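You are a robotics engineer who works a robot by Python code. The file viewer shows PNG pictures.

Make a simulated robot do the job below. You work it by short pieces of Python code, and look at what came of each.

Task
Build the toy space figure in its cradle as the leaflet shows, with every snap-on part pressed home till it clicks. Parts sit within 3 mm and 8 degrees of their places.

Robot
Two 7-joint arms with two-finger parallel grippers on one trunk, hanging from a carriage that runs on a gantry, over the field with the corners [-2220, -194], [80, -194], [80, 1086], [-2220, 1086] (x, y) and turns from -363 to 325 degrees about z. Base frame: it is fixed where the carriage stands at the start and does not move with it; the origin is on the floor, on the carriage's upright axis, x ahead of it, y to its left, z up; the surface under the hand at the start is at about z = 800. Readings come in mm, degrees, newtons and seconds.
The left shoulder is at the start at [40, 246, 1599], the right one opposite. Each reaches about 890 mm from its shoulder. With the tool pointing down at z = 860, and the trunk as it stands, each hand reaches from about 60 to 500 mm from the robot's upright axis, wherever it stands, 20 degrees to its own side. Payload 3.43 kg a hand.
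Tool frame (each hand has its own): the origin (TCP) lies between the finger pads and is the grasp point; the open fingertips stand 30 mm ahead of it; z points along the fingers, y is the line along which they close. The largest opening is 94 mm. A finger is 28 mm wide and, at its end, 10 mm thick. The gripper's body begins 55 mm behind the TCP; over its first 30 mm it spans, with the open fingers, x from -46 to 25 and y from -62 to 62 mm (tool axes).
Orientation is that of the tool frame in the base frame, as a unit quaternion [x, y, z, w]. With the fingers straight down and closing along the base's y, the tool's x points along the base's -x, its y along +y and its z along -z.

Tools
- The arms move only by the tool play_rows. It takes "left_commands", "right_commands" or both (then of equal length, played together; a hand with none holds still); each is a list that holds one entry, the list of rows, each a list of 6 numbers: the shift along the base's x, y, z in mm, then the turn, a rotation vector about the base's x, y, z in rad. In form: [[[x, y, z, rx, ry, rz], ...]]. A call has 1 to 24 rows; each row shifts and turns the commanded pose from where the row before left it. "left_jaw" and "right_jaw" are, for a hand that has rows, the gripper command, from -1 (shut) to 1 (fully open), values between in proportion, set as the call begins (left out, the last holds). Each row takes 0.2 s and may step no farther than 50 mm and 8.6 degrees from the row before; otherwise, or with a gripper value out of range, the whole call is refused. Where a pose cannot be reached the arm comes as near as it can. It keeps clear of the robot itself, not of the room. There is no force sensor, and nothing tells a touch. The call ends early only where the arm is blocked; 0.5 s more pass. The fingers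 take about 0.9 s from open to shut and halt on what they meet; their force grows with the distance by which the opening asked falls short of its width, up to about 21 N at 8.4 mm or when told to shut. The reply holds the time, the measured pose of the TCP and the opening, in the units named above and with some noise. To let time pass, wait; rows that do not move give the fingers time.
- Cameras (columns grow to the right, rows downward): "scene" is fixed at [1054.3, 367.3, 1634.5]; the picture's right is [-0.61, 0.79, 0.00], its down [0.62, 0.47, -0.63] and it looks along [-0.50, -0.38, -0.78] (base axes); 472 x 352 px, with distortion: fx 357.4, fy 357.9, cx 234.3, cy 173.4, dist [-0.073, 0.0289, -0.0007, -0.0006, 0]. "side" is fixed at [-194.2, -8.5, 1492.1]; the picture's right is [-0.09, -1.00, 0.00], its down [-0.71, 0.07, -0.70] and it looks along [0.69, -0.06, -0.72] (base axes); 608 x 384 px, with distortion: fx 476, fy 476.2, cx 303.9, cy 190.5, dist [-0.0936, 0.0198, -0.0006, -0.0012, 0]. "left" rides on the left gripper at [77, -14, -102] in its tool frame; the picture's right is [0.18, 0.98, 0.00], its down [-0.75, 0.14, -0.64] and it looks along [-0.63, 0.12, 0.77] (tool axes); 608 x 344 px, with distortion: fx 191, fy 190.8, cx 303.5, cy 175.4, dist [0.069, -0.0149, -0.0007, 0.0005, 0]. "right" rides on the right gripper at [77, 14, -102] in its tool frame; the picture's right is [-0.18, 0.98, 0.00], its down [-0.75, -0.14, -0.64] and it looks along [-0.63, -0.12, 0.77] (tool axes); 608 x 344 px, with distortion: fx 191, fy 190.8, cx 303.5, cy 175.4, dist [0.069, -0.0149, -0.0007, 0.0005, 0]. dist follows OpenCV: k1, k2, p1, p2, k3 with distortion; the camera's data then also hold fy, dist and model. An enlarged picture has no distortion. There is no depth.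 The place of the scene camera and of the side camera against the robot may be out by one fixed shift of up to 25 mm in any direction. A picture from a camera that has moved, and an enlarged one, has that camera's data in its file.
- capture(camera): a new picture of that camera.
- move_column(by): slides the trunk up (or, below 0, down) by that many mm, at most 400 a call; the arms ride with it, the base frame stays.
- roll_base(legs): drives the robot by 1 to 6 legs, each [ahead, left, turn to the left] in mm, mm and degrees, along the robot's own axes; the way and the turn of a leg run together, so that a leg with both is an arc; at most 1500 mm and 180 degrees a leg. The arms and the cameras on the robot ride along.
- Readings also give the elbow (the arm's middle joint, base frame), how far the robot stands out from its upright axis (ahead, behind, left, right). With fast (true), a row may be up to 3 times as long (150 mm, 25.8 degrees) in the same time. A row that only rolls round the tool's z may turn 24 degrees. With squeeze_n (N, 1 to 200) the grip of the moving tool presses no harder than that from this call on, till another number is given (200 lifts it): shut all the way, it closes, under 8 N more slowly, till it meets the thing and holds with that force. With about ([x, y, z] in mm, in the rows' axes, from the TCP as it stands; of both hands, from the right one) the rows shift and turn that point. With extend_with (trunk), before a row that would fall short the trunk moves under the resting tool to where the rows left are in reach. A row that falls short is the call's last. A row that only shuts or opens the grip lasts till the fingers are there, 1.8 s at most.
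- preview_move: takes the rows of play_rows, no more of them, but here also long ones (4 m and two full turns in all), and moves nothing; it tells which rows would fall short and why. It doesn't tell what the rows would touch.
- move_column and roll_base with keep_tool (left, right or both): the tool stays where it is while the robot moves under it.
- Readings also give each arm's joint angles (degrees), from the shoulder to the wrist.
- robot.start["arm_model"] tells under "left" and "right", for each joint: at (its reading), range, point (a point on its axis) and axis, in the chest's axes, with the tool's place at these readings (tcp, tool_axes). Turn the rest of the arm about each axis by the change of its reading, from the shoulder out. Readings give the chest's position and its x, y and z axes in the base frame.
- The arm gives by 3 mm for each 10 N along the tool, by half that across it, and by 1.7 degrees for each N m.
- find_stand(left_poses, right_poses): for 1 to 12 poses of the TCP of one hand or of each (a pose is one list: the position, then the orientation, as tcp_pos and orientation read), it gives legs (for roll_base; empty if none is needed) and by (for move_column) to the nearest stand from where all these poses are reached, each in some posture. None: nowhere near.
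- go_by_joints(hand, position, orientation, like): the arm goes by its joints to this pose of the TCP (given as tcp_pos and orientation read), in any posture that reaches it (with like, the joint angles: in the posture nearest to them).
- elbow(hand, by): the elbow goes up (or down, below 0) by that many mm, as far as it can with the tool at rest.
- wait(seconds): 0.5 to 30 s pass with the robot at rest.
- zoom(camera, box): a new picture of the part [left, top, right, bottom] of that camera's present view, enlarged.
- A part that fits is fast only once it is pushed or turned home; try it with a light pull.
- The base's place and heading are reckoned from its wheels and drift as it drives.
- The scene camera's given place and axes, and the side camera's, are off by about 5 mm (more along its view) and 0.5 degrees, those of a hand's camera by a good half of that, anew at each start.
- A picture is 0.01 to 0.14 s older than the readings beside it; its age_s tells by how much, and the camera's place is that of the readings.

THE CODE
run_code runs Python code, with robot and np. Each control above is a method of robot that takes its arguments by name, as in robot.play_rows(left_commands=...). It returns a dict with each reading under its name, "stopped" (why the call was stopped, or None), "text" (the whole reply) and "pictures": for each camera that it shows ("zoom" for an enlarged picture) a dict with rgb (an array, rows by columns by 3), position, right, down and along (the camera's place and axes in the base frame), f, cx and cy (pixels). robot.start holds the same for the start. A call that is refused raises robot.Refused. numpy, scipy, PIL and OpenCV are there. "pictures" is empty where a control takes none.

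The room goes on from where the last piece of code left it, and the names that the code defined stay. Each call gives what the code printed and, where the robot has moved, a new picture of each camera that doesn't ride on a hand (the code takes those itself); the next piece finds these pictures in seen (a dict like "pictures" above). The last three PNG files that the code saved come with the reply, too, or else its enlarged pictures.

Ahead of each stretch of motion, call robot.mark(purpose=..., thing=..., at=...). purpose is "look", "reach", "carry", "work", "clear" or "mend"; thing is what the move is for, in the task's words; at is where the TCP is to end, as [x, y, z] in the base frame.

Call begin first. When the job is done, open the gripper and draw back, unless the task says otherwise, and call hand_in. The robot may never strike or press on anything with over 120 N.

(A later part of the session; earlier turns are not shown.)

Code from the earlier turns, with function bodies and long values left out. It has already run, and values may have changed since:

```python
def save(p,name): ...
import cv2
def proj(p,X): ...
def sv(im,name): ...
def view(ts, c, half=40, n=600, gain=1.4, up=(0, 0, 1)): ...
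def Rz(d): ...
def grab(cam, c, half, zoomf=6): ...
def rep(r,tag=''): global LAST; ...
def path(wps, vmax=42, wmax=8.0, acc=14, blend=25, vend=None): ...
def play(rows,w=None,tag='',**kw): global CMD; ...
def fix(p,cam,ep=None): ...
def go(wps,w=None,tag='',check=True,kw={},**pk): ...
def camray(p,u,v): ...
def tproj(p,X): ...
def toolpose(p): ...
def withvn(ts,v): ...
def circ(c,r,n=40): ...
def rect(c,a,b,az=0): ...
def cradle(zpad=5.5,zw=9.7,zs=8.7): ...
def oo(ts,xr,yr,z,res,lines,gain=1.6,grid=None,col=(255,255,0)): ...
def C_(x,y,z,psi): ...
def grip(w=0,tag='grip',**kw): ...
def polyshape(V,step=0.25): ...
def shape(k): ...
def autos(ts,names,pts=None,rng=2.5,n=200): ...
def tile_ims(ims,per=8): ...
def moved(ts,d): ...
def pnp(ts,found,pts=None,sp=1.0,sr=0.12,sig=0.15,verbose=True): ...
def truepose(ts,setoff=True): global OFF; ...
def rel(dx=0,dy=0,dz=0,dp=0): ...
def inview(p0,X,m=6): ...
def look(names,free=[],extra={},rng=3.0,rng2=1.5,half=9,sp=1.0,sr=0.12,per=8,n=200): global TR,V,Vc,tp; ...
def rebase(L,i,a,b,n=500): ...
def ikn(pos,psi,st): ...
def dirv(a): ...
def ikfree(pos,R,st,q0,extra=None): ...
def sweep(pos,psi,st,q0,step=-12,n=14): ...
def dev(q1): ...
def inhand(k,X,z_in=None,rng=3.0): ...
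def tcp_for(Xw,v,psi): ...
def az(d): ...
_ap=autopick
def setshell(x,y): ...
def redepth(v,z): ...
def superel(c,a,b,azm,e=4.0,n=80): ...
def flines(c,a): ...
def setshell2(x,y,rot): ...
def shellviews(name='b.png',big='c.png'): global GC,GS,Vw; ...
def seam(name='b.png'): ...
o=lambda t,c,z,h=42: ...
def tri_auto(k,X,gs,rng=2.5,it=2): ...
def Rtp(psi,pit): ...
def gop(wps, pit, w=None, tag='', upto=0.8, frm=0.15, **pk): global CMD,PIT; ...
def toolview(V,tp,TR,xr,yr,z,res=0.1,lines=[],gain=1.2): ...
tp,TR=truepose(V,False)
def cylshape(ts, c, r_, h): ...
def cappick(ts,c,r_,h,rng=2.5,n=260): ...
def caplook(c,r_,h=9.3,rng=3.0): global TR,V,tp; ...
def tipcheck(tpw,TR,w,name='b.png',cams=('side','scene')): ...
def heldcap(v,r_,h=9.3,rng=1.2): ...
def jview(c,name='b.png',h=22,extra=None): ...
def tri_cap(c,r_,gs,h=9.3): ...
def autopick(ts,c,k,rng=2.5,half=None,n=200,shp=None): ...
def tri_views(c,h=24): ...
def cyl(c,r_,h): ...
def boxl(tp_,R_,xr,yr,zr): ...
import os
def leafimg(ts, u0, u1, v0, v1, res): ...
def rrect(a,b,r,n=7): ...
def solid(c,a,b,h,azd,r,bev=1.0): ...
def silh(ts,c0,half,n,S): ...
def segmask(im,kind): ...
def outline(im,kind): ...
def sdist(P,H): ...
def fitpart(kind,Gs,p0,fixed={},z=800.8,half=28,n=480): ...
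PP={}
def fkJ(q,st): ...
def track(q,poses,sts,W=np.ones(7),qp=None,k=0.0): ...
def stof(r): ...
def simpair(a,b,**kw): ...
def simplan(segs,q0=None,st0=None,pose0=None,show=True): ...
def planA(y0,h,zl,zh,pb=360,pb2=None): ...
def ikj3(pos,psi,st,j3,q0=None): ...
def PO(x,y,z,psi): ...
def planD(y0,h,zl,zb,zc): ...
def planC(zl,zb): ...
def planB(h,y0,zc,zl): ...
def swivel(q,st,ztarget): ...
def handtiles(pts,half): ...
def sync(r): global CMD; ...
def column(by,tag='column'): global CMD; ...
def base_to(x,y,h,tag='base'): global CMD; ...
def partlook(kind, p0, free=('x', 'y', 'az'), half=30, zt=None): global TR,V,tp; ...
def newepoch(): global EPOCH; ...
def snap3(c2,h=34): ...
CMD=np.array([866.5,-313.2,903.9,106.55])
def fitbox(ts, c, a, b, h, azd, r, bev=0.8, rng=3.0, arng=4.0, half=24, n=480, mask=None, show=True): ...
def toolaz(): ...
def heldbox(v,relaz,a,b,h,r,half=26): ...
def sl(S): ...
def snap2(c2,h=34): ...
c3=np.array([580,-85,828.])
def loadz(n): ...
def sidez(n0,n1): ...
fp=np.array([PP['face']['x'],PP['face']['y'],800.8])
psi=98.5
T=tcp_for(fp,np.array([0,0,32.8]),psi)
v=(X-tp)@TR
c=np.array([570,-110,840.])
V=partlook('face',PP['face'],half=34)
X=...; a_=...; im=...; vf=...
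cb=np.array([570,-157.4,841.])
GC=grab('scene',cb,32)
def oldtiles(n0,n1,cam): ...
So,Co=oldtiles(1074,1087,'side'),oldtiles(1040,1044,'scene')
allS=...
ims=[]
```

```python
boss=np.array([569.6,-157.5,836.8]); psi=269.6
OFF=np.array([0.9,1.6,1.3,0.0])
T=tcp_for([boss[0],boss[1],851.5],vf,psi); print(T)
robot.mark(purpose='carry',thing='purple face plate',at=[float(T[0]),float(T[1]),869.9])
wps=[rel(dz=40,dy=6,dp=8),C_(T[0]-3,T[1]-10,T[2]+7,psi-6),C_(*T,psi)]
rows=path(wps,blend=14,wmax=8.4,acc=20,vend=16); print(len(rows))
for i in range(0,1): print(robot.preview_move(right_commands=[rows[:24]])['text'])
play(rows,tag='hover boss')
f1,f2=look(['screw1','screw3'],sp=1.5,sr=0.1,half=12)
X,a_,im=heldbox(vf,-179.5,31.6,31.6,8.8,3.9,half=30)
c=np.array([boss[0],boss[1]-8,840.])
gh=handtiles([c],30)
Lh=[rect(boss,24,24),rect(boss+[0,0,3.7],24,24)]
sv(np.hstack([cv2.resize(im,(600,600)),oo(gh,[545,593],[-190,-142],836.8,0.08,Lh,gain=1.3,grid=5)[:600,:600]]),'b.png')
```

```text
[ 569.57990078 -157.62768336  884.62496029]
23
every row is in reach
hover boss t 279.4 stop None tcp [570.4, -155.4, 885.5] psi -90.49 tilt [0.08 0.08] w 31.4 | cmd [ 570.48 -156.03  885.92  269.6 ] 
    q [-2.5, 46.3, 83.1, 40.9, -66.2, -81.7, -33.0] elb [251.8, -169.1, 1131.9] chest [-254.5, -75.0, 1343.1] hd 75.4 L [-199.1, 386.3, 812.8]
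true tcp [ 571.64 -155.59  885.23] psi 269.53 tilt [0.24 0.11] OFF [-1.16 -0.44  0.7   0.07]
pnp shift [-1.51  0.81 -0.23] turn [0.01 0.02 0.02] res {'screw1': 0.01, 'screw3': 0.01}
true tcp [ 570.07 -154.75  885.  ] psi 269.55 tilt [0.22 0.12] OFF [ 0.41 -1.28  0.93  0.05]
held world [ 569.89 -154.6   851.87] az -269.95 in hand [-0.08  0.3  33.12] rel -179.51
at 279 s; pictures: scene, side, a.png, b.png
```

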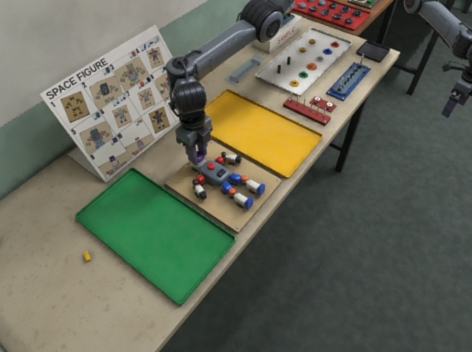

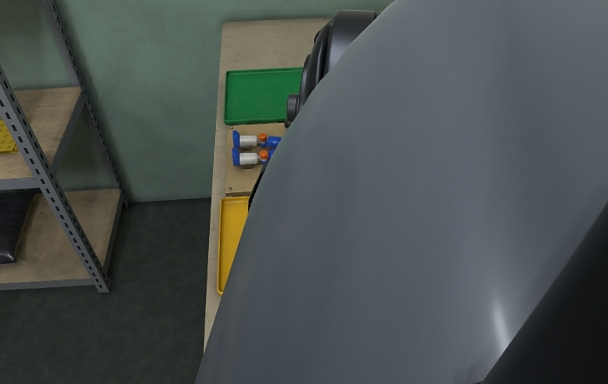

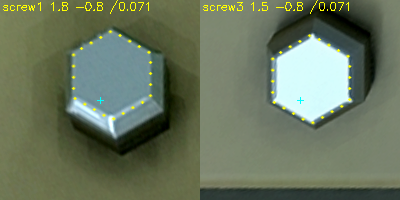

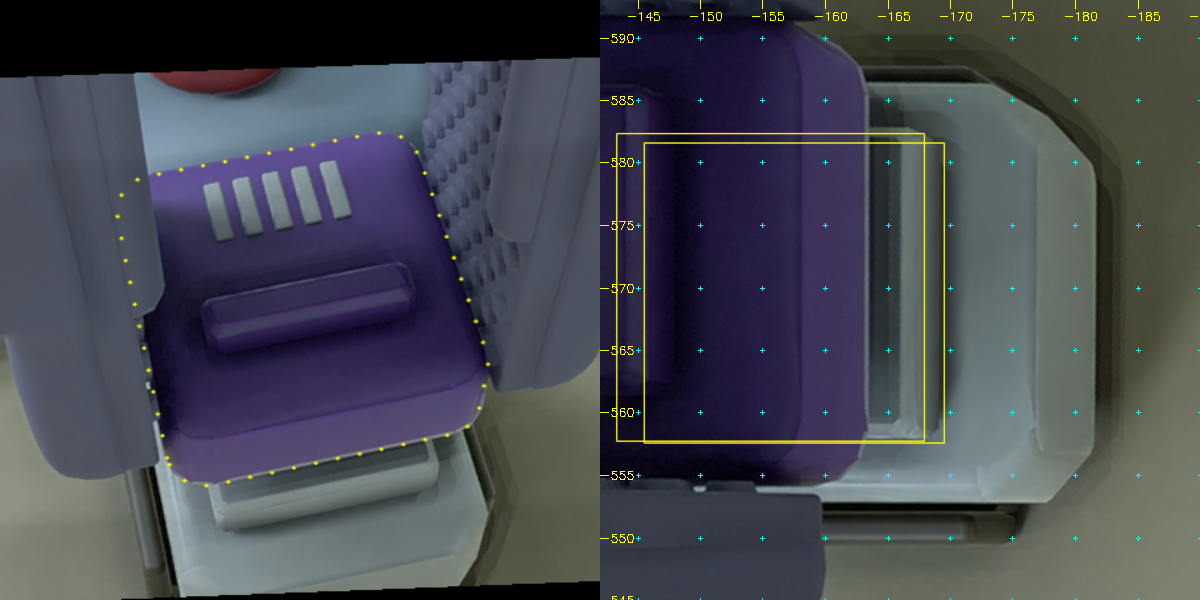

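```python
boss=np.array([569.95,-157.5,836.8])
play([[0,-1.2,-2.8,0,0,0],[0,-1.1,-3.0,0,0,0],[0,0,-2.4,0,0,0]],tag='corr')
f1,f2=look(['screw1','screw3'],sp=1.5,sr=0.1,half=12)
X,a_,im=heldbox(vf,-179.5,31.6,31.6,8.8,3.9,half=30); print('err',(X-boss)[:2].round(2),'by fingers',(tp+TR@vf-boss).round(2))
sv(im,'b.png')
```

```text
corr t 280.2 stop None tcp [570.6, -159.0, 875.4] psi -90.65 tilt [0.16 0.16] w 31.4 | cmd [ 570.48 -158.33  877.72  269.6 ] 
    q [-3.5, 46.6, 81.6, 39.3, -63.5, -79.1, -34.9] elb [249.7, -169.5, 1135.1] chest [-254.6, -75.2, 1343.1] hd 75.4 L [-199.3, 386.1, 812.7]
true tcp [ 572.61 -157.64  874.4 ] psi 269.38 tilt [0.16 0.11] OFF [-2.13 -0.69  3.32  0.22]
pnp shift [-1.61  0.22  0.96] turn [0.01 0.01 0.07] res {'screw1': 0.04, 'screw3': 0.03}
true tcp [ 570.91 -157.39  875.36] psi 269.45 tilt [0.15 0.11] OFF [-0.43 -0.94  2.36  0.15]
held world [ 570.67 -157.2   842.24] az -269.98 in hand [-0.12  0.33 33.12] rel -179.43
err [0.72 0.3 ] by fingers [1.06 0.3  5.44]
at 280 s; pictures: scene, side, a.png, b.png
```

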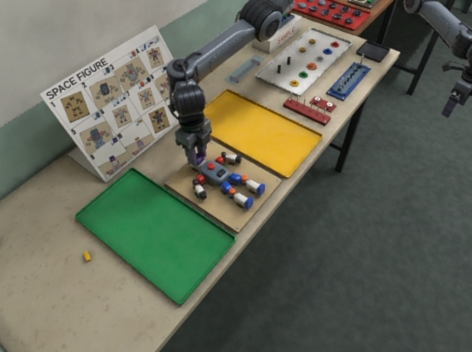

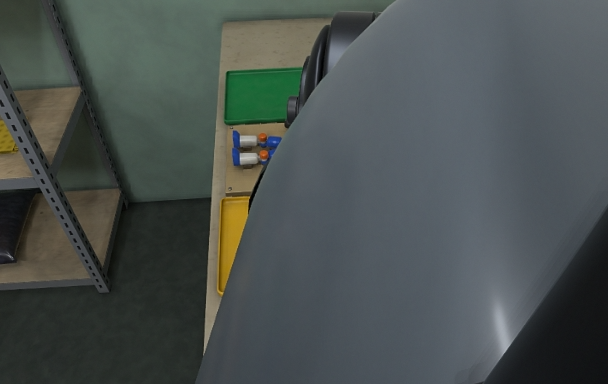

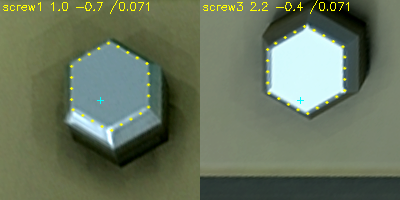

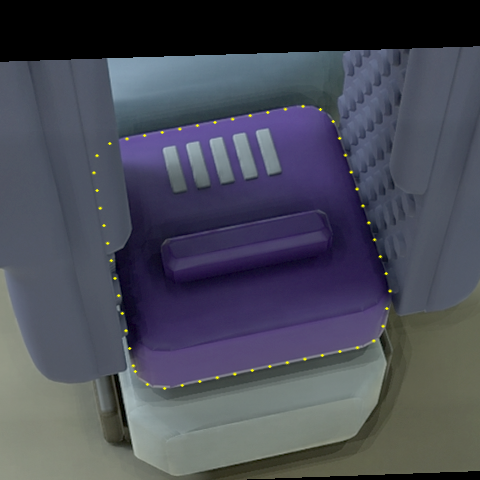

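```python
play([[-0.65,-0.1,-0.5,0,0,0],[0,0,-1.6,0,0,0],[0,0,-1.6,0,0,0],[0,0,-1.6,0,0,0]],tag='seat')
f1,f2=look(['screw1','screw3'],sp=1.5,sr=0.1,half=12)
X,a_,im=heldbox(vf,-179.5,31.6,31.6,8.8,3.9,half=30); print('err',(X-boss)[:2].round(2),'by fingers',(tp+TR@vf-boss).round(2))
cf=np.array([570,-152,838.])
sv(snap2(cf,40),'b.png')
```

```text
seat t 281.2 stop None tcp [568.8, -158.4, 872.2] psi -90.65 tilt [0.16 0.16] w 31.4 | cmd [ 569.83 -158.43  872.42  269.6 ] 
    q [-3.8, 46.3, 81.0, 39.2, -62.8, -78.2, -35.2] elb [252.2, -173.6, 1133.0] chest [-254.6, -75.2, 1343.1] hd 75.4 L [-199.4, 386.2, 812.7]
true tcp [ 570.68 -158.47  870.71] psi 269.47 tilt [0.27 0.25] OFF [-0.85  0.04  1.71  0.13]
pnp shift [-1.23  1.11 -0.17] turn [ 0.01  0.04 -0.06] res {'screw1': 0.04, 'screw3': 0.05}
true tcp [ 569.46 -157.36  870.55] psi 269.40 tilt [0.22 0.26] OFF [ 0.37 -1.07  1.88  0.2 ]
held world [ 569.21 -157.09  837.42] az -270.06 in hand [-0.11  0.38 33.12] rel -179.46
err [-0.74  0.41] by fingers [-0.34  0.42  0.62]
at 281 s; pictures: scene, side, a.png, b.png
```

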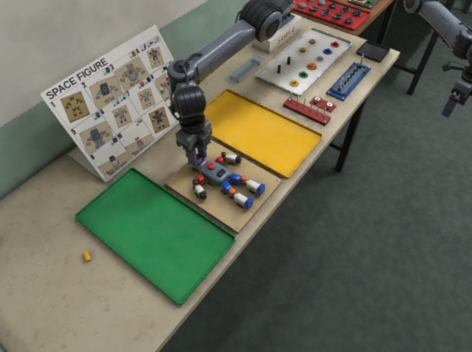

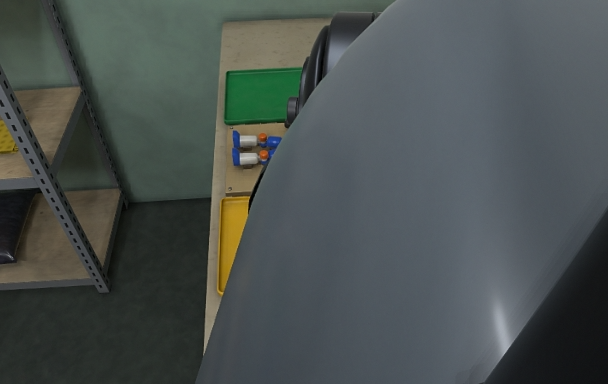

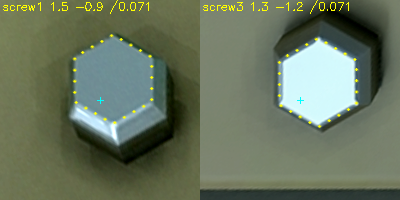

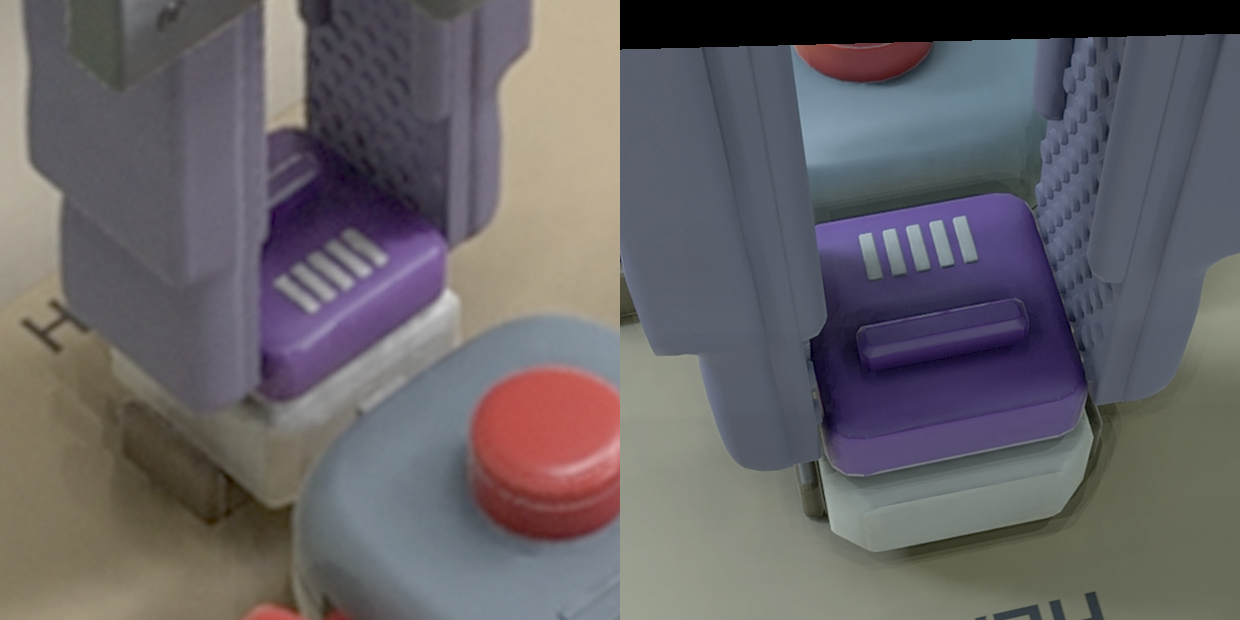

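```python
robot.mark(purpose='work',thing='purple face plate (press home)',at=[570,-157.5,869.5])
play([[0,0,-1.9,0,0,0]]*4+[[0]*6],tag='press')
f1,f2=look(['screw1','screw3'],sp=1.5,sr=0.1,half=12)
print('by fingers',(tp+TR@vf-boss).round(2))
PRESS=snap2(cf,40)
TVp=toolview(handtiles([tp+TR@[0,0,33]],40),tp,TR,(-40,40),(-35,35),33,0.15)
sv(PRESS,'b.png')
```

```text
press t 282.3 stop None tcp [570.4, -159.4, 869.5] psi -90.57 tilt [0.   0.16] w 31.4 | cmd [ 569.83 -158.43  864.82  269.6 ] 
    q [-3.8, 46.8, 80.4, 38.0, -61.7, -77.5, -36.0] elb [250.3, -171.8, 1133.4] chest [-254.2, -75.2, 1343.3] hd 75.4 L [-199.2, 385.7, 812.3]
true tcp [ 572.43 -158.07  868.45] psi 269.49 tilt [-0.03  0.19] OFF [-2.6  -0.36 -3.62  0.11]
pnp shift [-0.73  0.62  0.41] turn [ 0.01 -0.    0.04] res {'screw1': 0.03, 'screw3': 0.02}
true tcp [ 571.65 -157.42  868.88] psi 269.53 tilt [-0.03  0.2 ] OFF [-1.82 -1.01 -4.05  0.07]
by fingers [ 1.7   0.32 -1.05]
at 282 s; pictures: scene, side, a.png, b.png
```

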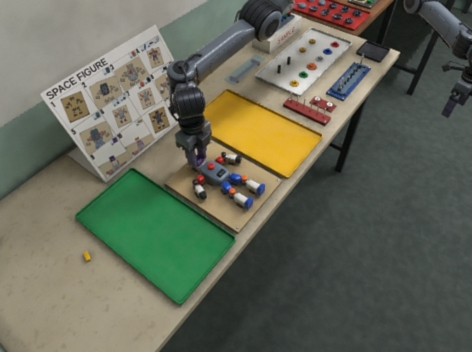

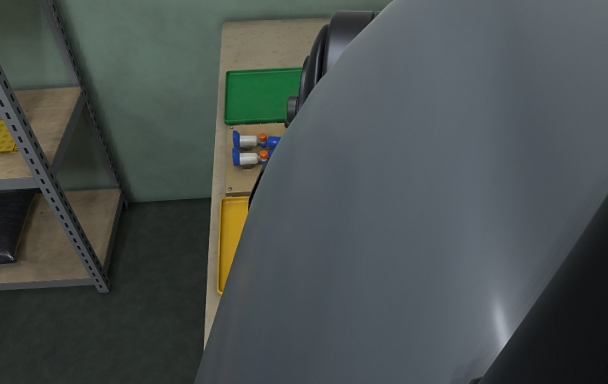

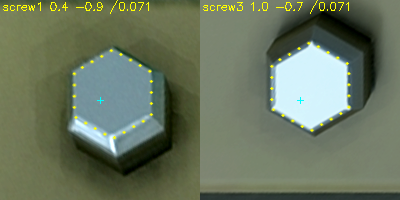

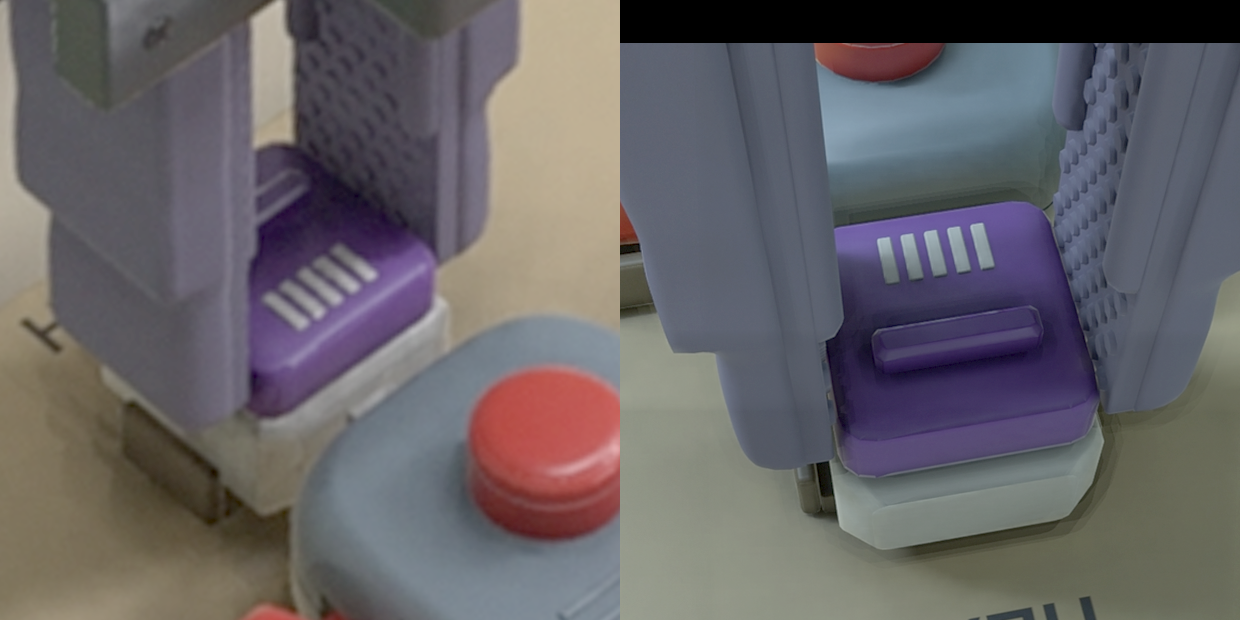

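```python
robot.mark(purpose='work',thing='purple face plate (light pull)',at=[570,-157.5,871.3])
play([[0,0,1.8,0,0,0]]*3+[[0,0,0.9,0,0,0]]*3,tag='pull')
f1,f2=look(['screw1','screw3'],sp=1.5,sr=0.1,half=12)
print('by fingers',(tp+TR@vf-boss).round(2))
sv(np.vstack([PRESS,snap2(cf,40)]),'b.png')
TVq=toolview(handtiles([tp+TR@[0,0,33]],40),tp,TR,(-40,40),(-35,35),33,0.15)
sv(np.hstack([TVp,TVq,cv2.absdiff(TVp,TVq)*3]),'c.png')
```

```text
pull t 283.8 stop None tcp [569.0, -157.7, 871.6] psi -90.65 tilt [0.16 0.16] w 31.4 | cmd [ 569.83 -158.43  872.92  269.6 ] 
    q [-3.8, 46.3, 81.0, 39.3, -63.1, -78.3, -34.9] elb [248.4, -172.4, 1131.9] chest [-254.6, -75.1, 1343.1] hd 75.4 L [-199.5, 385.2, 813.4]
true tcp [ 570.66 -159.04  870.28] psi 269.45 tilt [0.24 0.15] OFF [-0.83  0.61  2.65  0.15]
pnp shift [-1.29  1.75  0.44] turn [0.02 0.02 0.  ] res {'screw1': 0.01, 'screw3': 0.01}
true tcp [ 569.33 -157.25  870.74] psi 269.46 tilt [0.22 0.17] OFF [ 0.5  -1.18  2.19  0.14]
by fingers [-0.47  0.48  0.81]
at 284 s; pictures: scene, side, a.png, b.png, c.png
```

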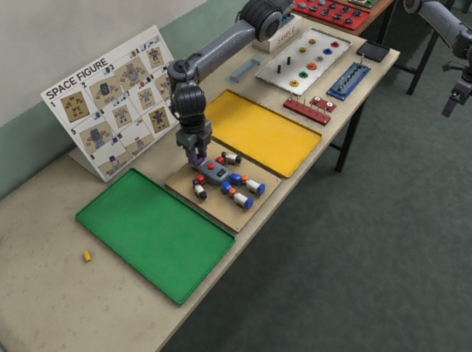

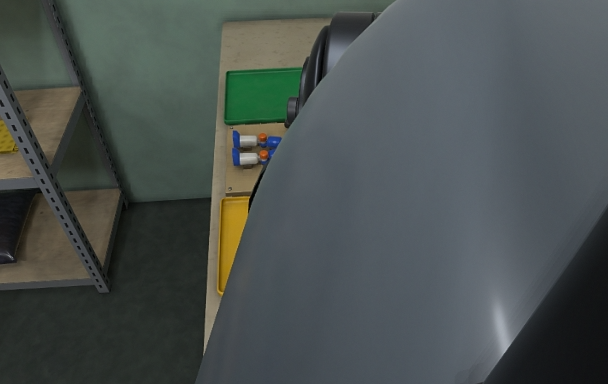

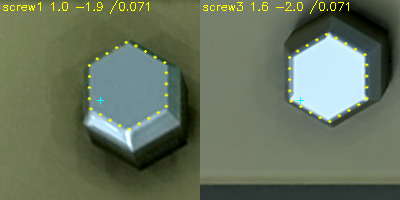

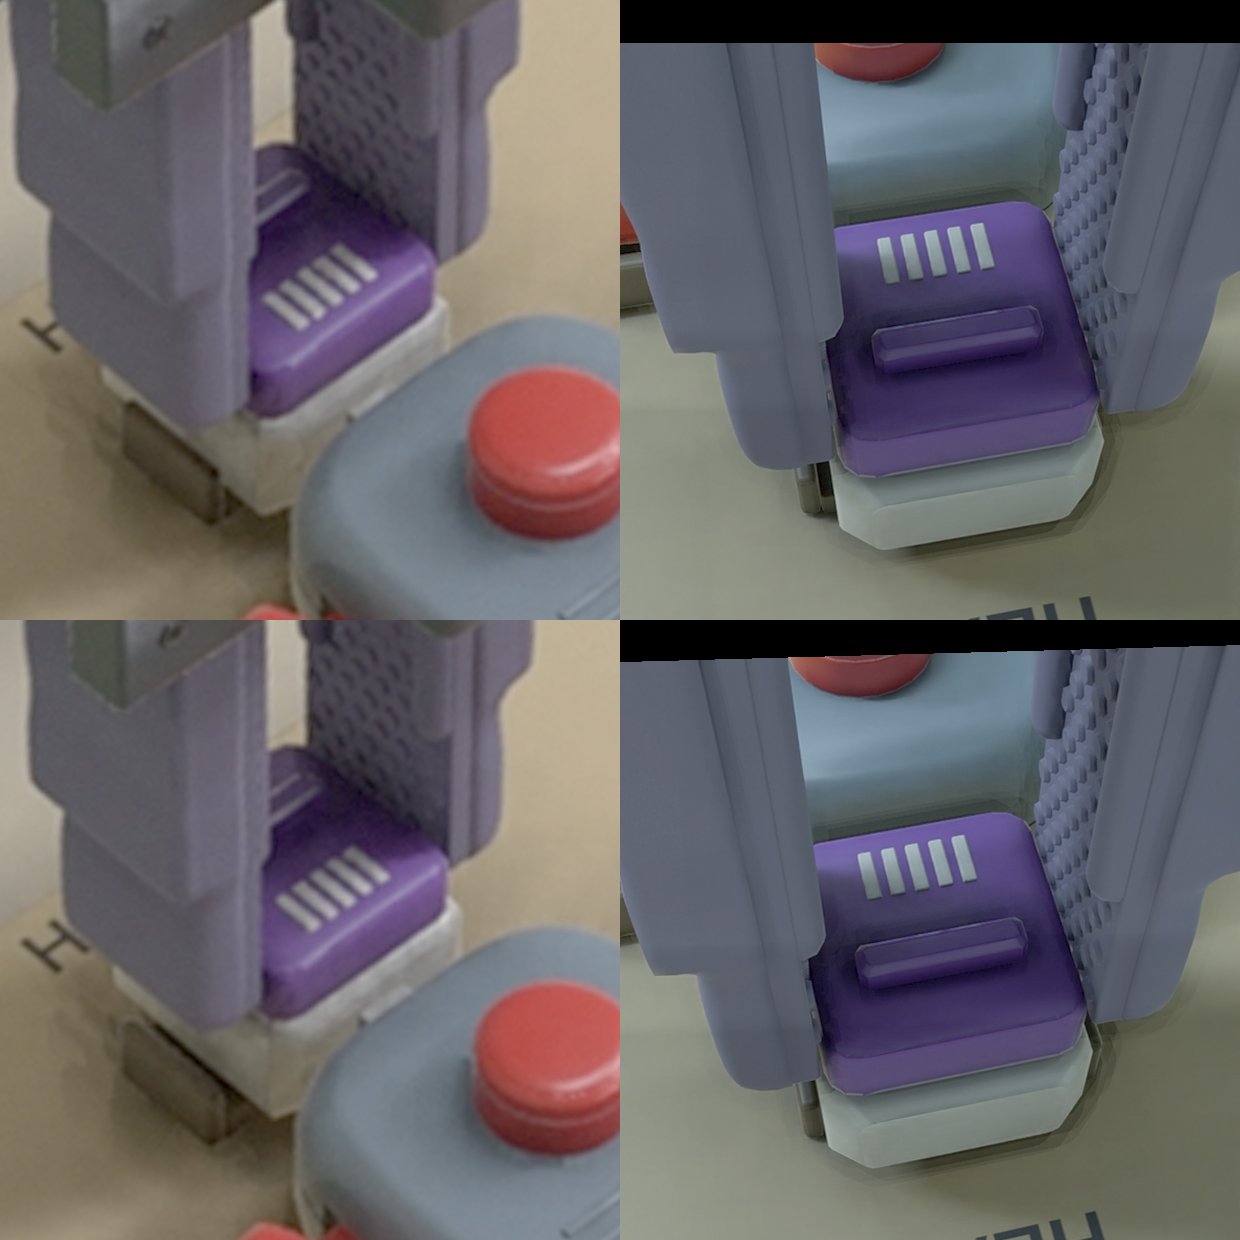

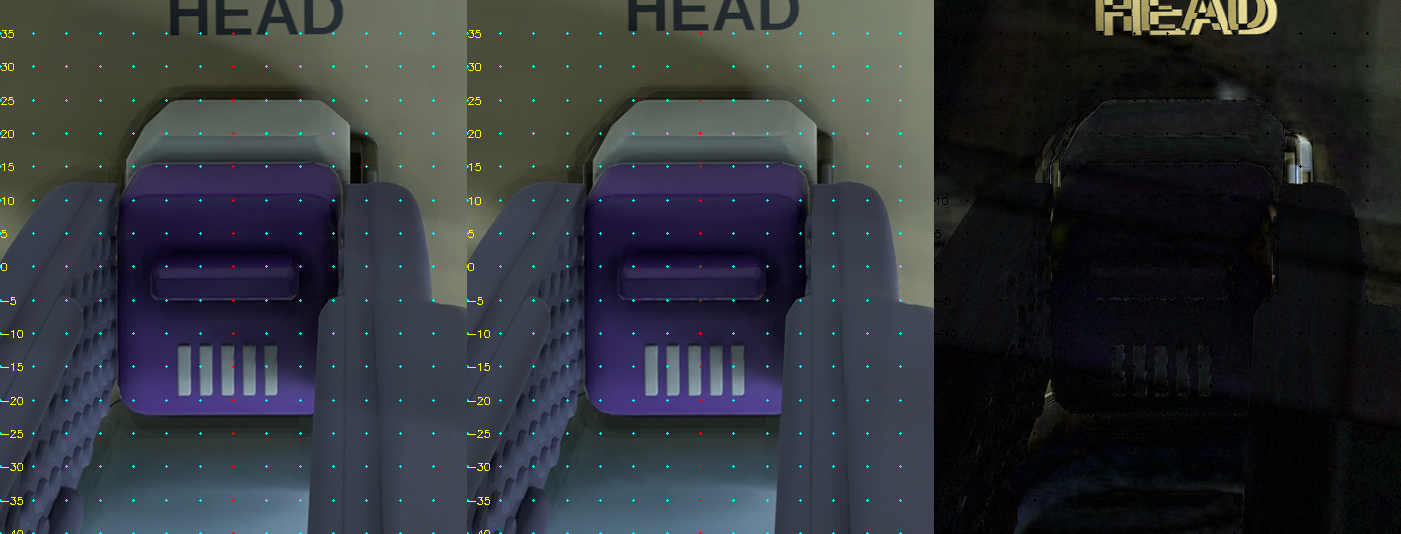

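```python
A5=view(grab('scene',c3,60),c3,58,900,1.9)
# the rib on the plate, in the hand's frame
top=tp+TR@(vf-[0,0,8.8]); gh=handtiles([top],20)
Xr,ar,im=fitbox(gh,top+TR@[3.8,0,0],19.5,4.2,3.6,0,0.8,bev=0.6,rng=2,half=15,n=600)
print('rib on plate',(Xr-top).round(2),ar)
sv(np.hstack([A5,cv2.resize(im,(900,900))[:, :]]),'a.png')
```

```text
rib on plate [ 0.17 -4.78 -0.01] -0.21459469844135692
at 284 s; pictures: a.png
```

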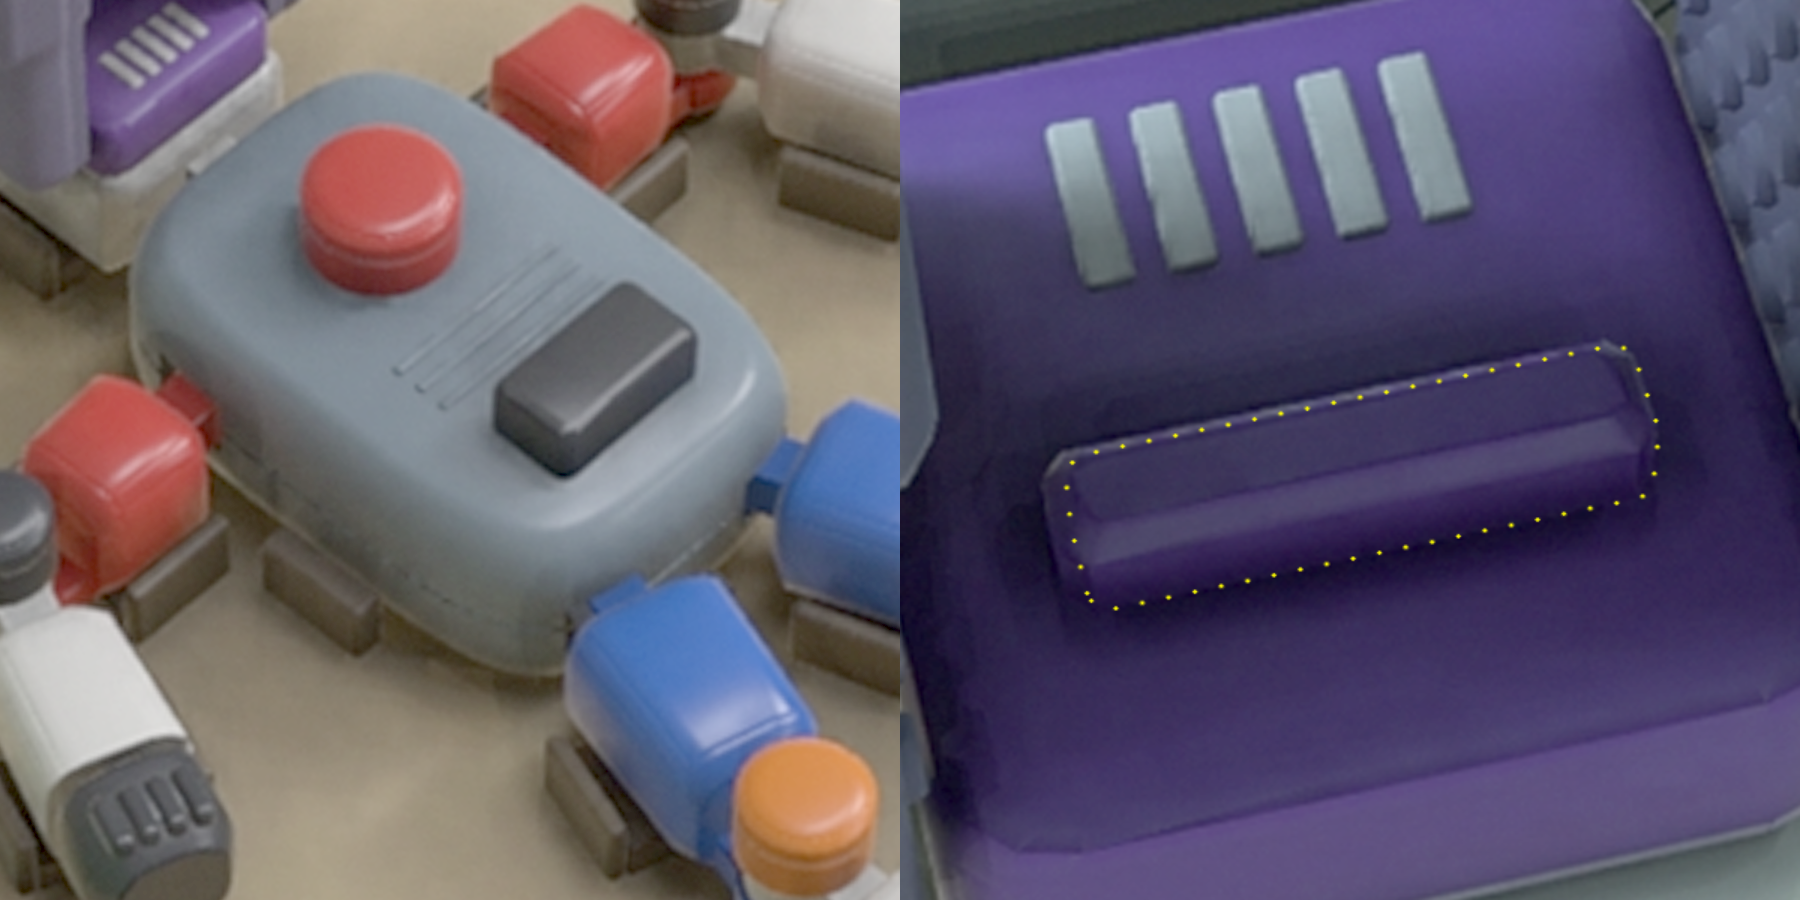

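```python
robot.mark(purpose='clear',thing='purple face plate',at=[570,-157.5,895])
play([[0.2,0,-0.9,0,0,0],[0,0,-0.9,0,0,0]],tag='down')
grip(43,'open')
cv_=np.array([570,-160,845.]); GC0=grab('scene',cv_,36)
wps=[rel(dz=26),[642.5,-142.6,943,256.1]]
rows=path(wps,blend=14)
print(robot.preview_move(right_commands=[rows+[[0,0,-22,0,0,0]]])['text'])
simplan([('r','out',[570,-157,895,269.6],[642,-142,941,256.1],[642,-142,922,256.1])])
```

```text
down t 284.6 stop None tcp [570.2, -158.3, 869.8] psi -90.65 tilt [ 0.16 -0.  ] w 31.4 | cmd [ 570.03 -158.43  871.12  269.6 ] 
    q [-3.9, 46.5, 80.6, 38.8, -62.3, -77.7, -35.4] elb [251.2, -173.8, 1131.2] chest [-254.7, -75.2, 1343.1] hd 75.4 L [-199.6, 385.1, 813.4]
open t 285.3 stop None tcp [570.2, -158.4, 869.8] psi -90.65 tilt [ 0.16 -0.  ] w 43.6 | cmd [ 570.03 -158.43  871.12  269.6 ] 
    q [-3.9, 46.5, 80.6, 38.8, -62.3, -77.7, -35.4] elb [251.2, -173.8, 1131.2] chest [-254.6, -75.2, 1343.1] hd 75.4 L [-199.5, 385.1, 813.3]
every row is in reach
out       [ 642 -142  922  256] q [ 11  62  69  16 -34 -77 -47] elb [ 306 -143 1215] err 0.0 jump 8 lim J4 14 j6min -84
at 285 s; pictures: scene, side, 1835_zoom.png
```

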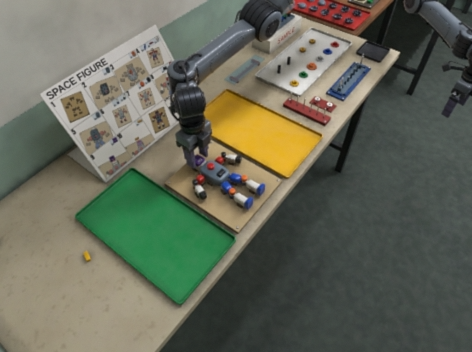

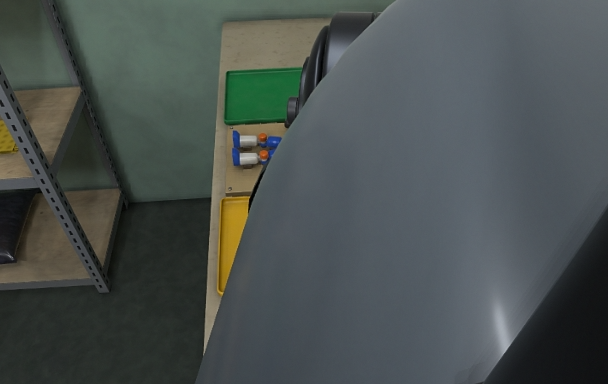

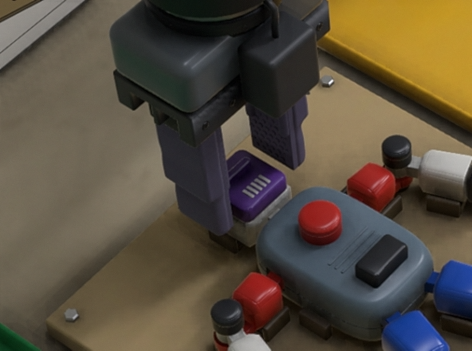

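```python
vs=np.array([PP['visor']['x'],PP['visor']['y'],800.8])
robot.mark(purpose='reach',thing='yellow visor',at=[964.5,-196.4,833.3])
wps=[rel(dz=26),[642.5,-142.6,952,166.1]]
simplan([('r','out',[570,-157,895,269.6],[642,-142,950,166.1]),('r','down',[642,-142,931,166.1])])
go(wps,tag='out',blend=10,acc=18)
print(robot.preview_move(right_commands=[[[0,0,-22,0,0,0]]])['text'])
base_to(77.5,-45,70)
print(LAST['left_elbow'],LAST['left_tcp_pos'])
```

```text
out       [ 642 -142  950  166] q [ 12  53  76  37 -17 -91  25] elb [ 283 -128 1167] err 0.0 jump 3 lim J5 15 j6min -91
down      [ 642 -142  931  166] q [ 12  53  75  33 -16 -87  24] elb [ 285 -129 1171] err 0.0 jump 2 lim J6 24 j6min -91
out t 288.8 stop None tcp [643.0, -142.7, 949.9] psi 165.86 tilt [-0.27 -0.31] w 43.6 | cmd [ 642.5 -142.6  952.   166.1] 
    q [11.4, 53.1, 75.6, 36.1, -15.7, -90.2, 23.9] elb [284.5, -126.6, 1170.2] chest [-254.6, -75.1, 1343.1] hd 75.4 L [-199.5, 385.2, 813.3]
every row is in reach
base t 291.3 stop None tcp [966.7, -193.1, 949.7] psi 160.89 tilt [-0.17 -0.32] w 43.6 | cmd [ 967.1  -187.93  952.    161.1 ] 
    q [11.3, 53.0, 75.6, 36.4, -15.8, -90.3, 23.9] elb [609.8, -145.2, 1166.6] chest [79.3, -42.5, 1343.5] hd 70.4 L [176.9, 410.5, 813.6]
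[-73.9, 149.5, 1015.2] [176.9, 410.5, 813.6]
at 291 s; pictures: scene, side
```

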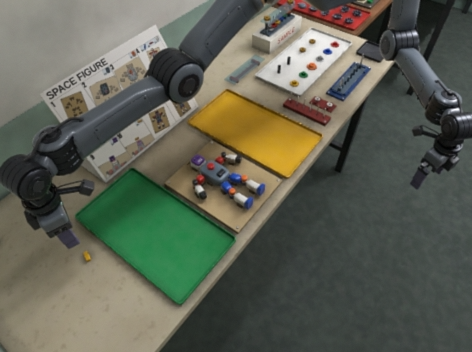

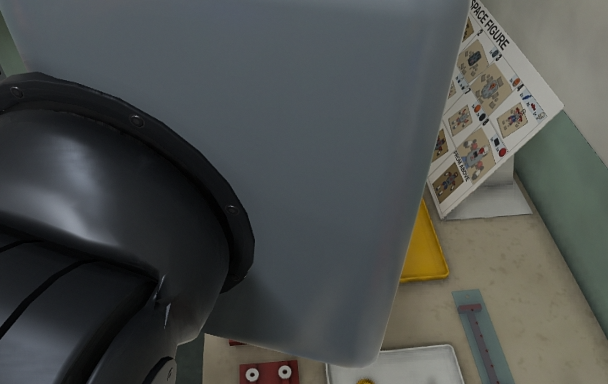

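```python
CMD[:2]=[966.4,-193.0]; CMD[3]=161.1
column(-98)
V=partlook('visor',PP['visor'],half=30)
ims=[]
for a,b,h in ((27.4,10.8,8.3),(27.6,11.2,7.6)):
    X,a_,im=fitbox(V,vs,a,b,h,70.7,2.4,rng=5,half=24,n=600); v=(X-tp)@TR; ims.append(im)
    print('seen at',(X-vs).round(2),'az %.2f'%a_,'in hand',v.round(2),'rel az %.2f'%(a_-toolaz()))
sv(np.hstack(ims),'a.png')
```

```text
column t 293.1 stop None tcp [968.3, -192.0, 852.1] psi 160.89 tilt [-0.17 -0.32] w 43.6 | cmd [ 966.4 -193.   854.   161.1] 
    q [11.3, 53.0, 75.7, 36.5, -15.9, -90.4, 24.0] elb [612.4, -145.3, 1071.8] chest [79.6, -42.2, 1245.5] hd 70.4 L [177.5, 410.1, 714.3]
true tcp [ 968.66 -194.26  851.84] psi 161.06 tilt [-0.21 -0.28] OFF [-2.26  1.26  2.16  0.04]
seen at [ 1.06 -1.55  0.  ] az 71.02 in hand [ 1.66 -4.24 51.78] rel az -90.03
seen at [ 1.21 -1.69  0.  ] az 71.05 in hand [ 1.47 -4.32 51.78] rel az -90.00
at 293 s; pictures: scene, side, a.png
```

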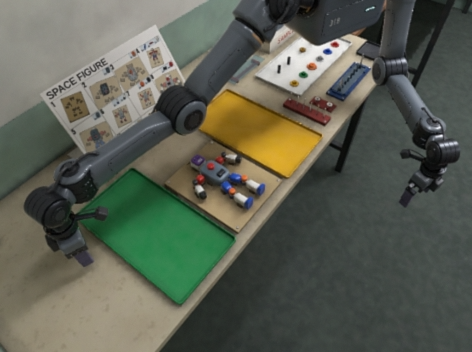

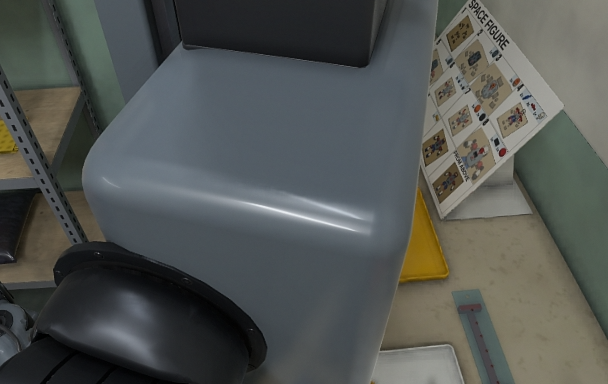

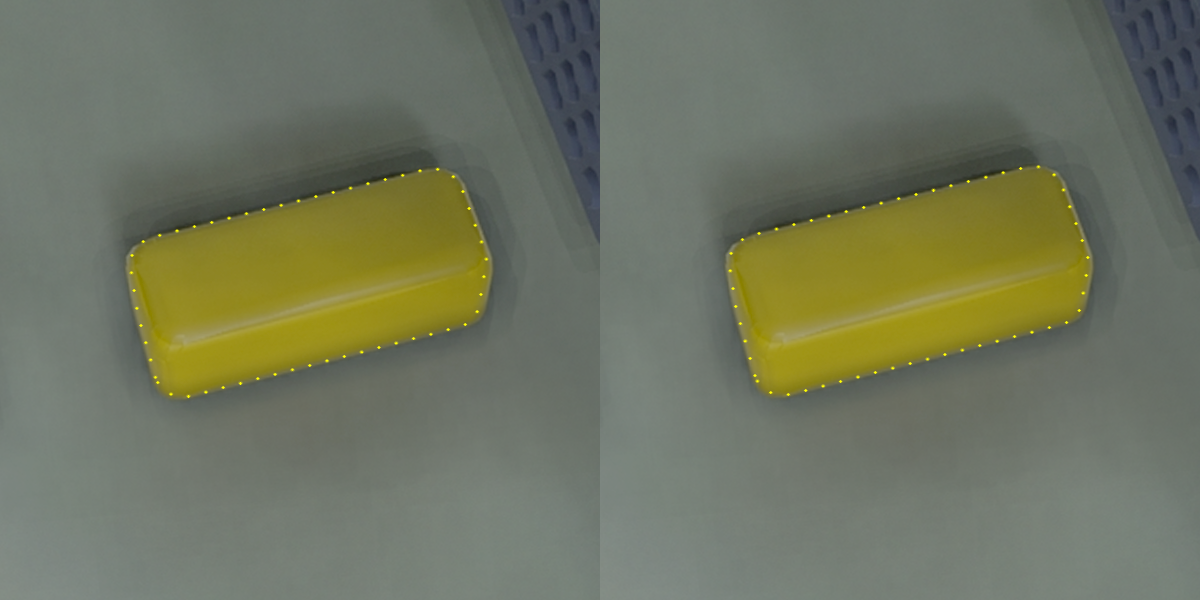

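```python
d=TR@np.array([v[0],v[1],0])
go([[CMD[0]+0.85*d[0],CMD[1]+0.85*d[1],835.0,CMD[3]]],w=40,tag='down',acc=8)
print(LAST['right_tcp_pos'])
grip(0,'grip')
V=partlook('visor',PP['visor'],half=30)
X,a_,im=fitbox(V,tp-[0,0,tp[2]-800.8],28,11,7.7,toolaz()-90,2.4,rng=2.5,arng=3,half=22,n=600); vv=(X-tp)@TR; azv=a_-toolaz()
print('in hand',vv.round(2),'rel az %.2f'%azv)
sv(np.hstack([im,view(grab('scene',vs+[0,0,8],30),vs+[0,0,8],28,600,1.6)]),'a.png')
```

```text
down t 294.2 stop None tcp [965.0, -195.1, 831.7] psi 160.89 tilt [-0.17 -0.32] w 40.7 | cmd [ 964.03 -196.06  835.    161.1 ] 
    q [10.7, 53.1, 75.4, 33.3, -15.1, -87.2, 23.2] elb [611.7, -144.0, 1070.2] chest [79.3, -42.2, 1245.5] hd 70.4 L [177.2, 410.1, 714.0]
[965.0, -195.1, 831.7]
grip t 295.0 stop None tcp [965.1, -195.3, 831.9] psi 160.89 tilt [-0.17 -0.32] w 27.3 | cmd [ 964.03 -196.06  835.    161.1 ] 
    q [10.7, 53.1, 75.4, 33.4, -15.1, -87.2, 23.2] elb [610.5, -147.8, 1071.8] chest [79.4, -42.3, 1245.5] hd 70.4 L [177.3, 410.1, 714.0]
true tcp [ 966.58 -195.97  832.07] psi 160.91 tilt [-0.09 -0.24] OFF [-2.56 -0.1   2.93  0.19]
in hand [-0.13  0.36 32.09] rel az -90.16
at 295 s; pictures: scene, side, a.png
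```

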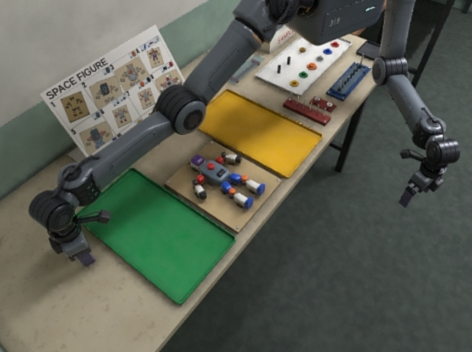

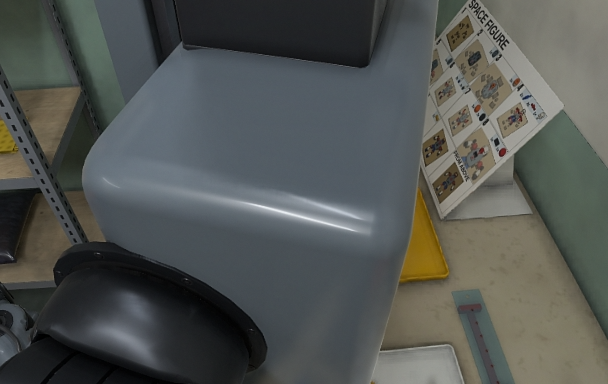

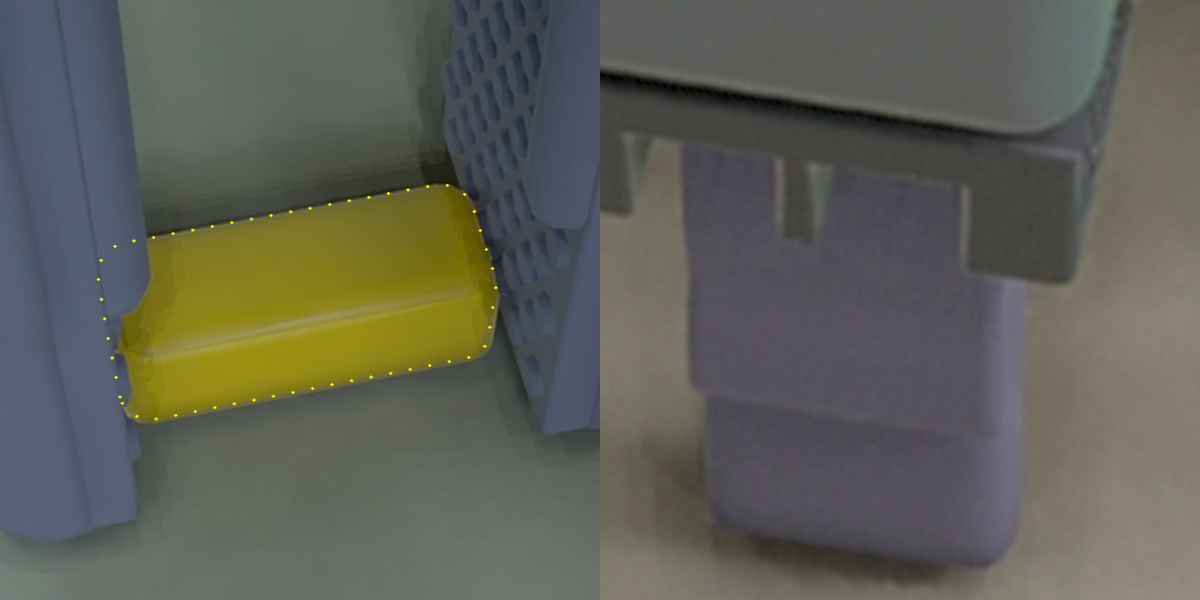

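```python
vv=np.array([0.44,0.3,31.1])
robot.mark(purpose='carry',thing='yellow visor',at=[570,-162.7,876])
column(98)
base_to(-255,-25,70.4)
sync(LAST); CMD[2]=933.0; CMD[:2]+=[-0.5,-0.5]
save(robot.capture(camera='right')['pictures']['right'],'c.png')
f1,f2=look(['screw0','screw1'],rng=6.0,half=14,sp=4.0,sr=0.2)
```

```text
column t 296.8 stop None tcp [964.0, -195.3, 928.6] psi 160.89 tilt [-0.17 -0.32] w 27.2 | cmd [ 964.03 -196.06  933.    161.1 ] 
    q [10.7, 53.1, 75.5, 33.3, -15.4, -87.1, 23.6] elb [611.6, -146.8, 1168.6] chest [79.3, -41.8, 1344.3] hd 70.4 L [176.3, 408.6, 812.3]
base t 299.5 stop None tcp [629.4, -178.0, 930.9] psi 160.89 tilt [-0.17 -0.32] w 27.2 | cmd [ 631.82 -176.83  933.    161.4 ] 
    q [10.7, 53.1, 75.5, 33.4, -15.4, -87.2, 23.6] elb [280.1, -129.7, 1169.7] chest [-253.7, -27.2, 1344.0] hd 70.7 L [-158.8, 426.2, 813.7]
true tcp [ 632.97 -180.42  931.22] psi 160.96 tilt [-0.16 -0.29] OFF [-4.07  1.92  1.78 -0.07]
pnp shift [-0.55  0.49 -0.37] turn [0.01 0.01 0.  ] res {'screw1': 0.0}
true tcp [ 632.41 -179.93  930.83] psi 160.96 tilt [-0.16 -0.29] OFF [-3.51  1.43  2.17 -0.07]
at 299 s; pictures: scene, side, c.png, a.png
```

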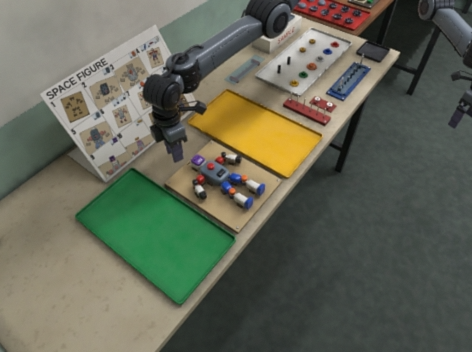

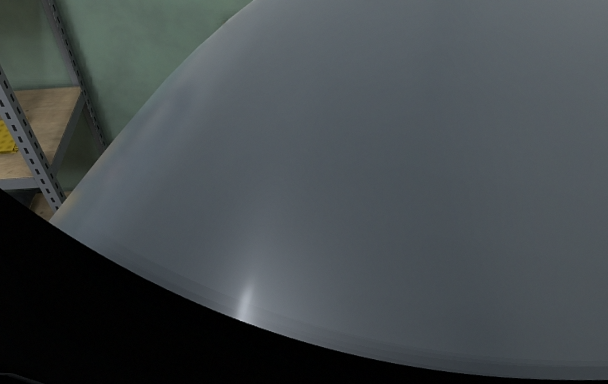

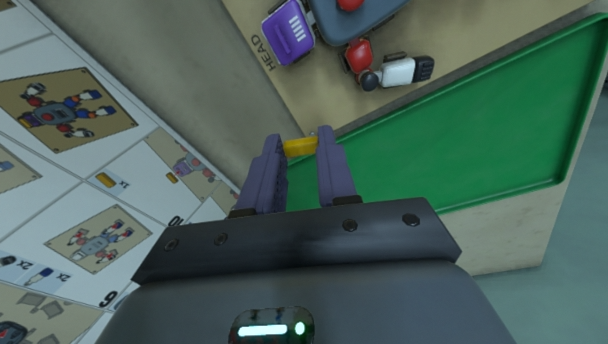

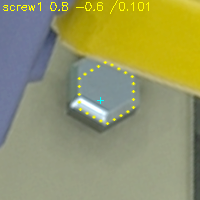

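```python
newepoch()
zt=844.7   # plate top
cp=np.array([570,-157.3,zt])
gh=handtiles([cp],22); GC=grab('scene',cp,30)
def stripeshape(azd=0):
    out=[]
    for i in range(-2,3):
        out.append(polyshape((rect([0,0,0],1.75,6.9,0)[:,:2]+[3.0*i,0])@Rz(azd)[:2,:2].T))
    return out
ims=[]
for nm,g in (('hand',gh),('scene',GC)):
    best=None
    for azd in (-2,-1,0,1,2):
        Y,s,im=_ap(g,np.array([570,-148.5,zt+0.3]),'mouth',3.0,None,400,stripeshape(azd))
        if best is None or s>best[1]: best=(Y,s,im,azd)
    print(nm,'mouth',best[0].round(2),best[3],round(best[1],3)); ims.append(best[2])
    Xr,ar,im=fitbox(g,[570,-162.2,zt],20.3,4.2,3.6,0,0.8,bev=0.6,rng=3,half=15,n=400); print(nm,'rib',Xr.round(2),round(ar,2)); ims.append(im)
    ims.append(oo(g,[550,590],[-177.3,-137.3],zt,0.1,[rect(cp,30,30)],gain=1.5,grid=5)[:400,:400])
sv(tile_ims(ims,3),'a.png')
```

```text
epoch 6 [ 0.48 -1.37  0.06]
hand mouth [ 570.1  -148.58  845.  ] 0 0.714
hand rib [ 570.15 -162.42  844.7 ] -0.31
scene mouth [ 569.04 -149.84  845.  ] -1 0.564
scene rib [ 569.17 -163.41  844.7 ] 0.91
at 299 s; pictures: a.png
```

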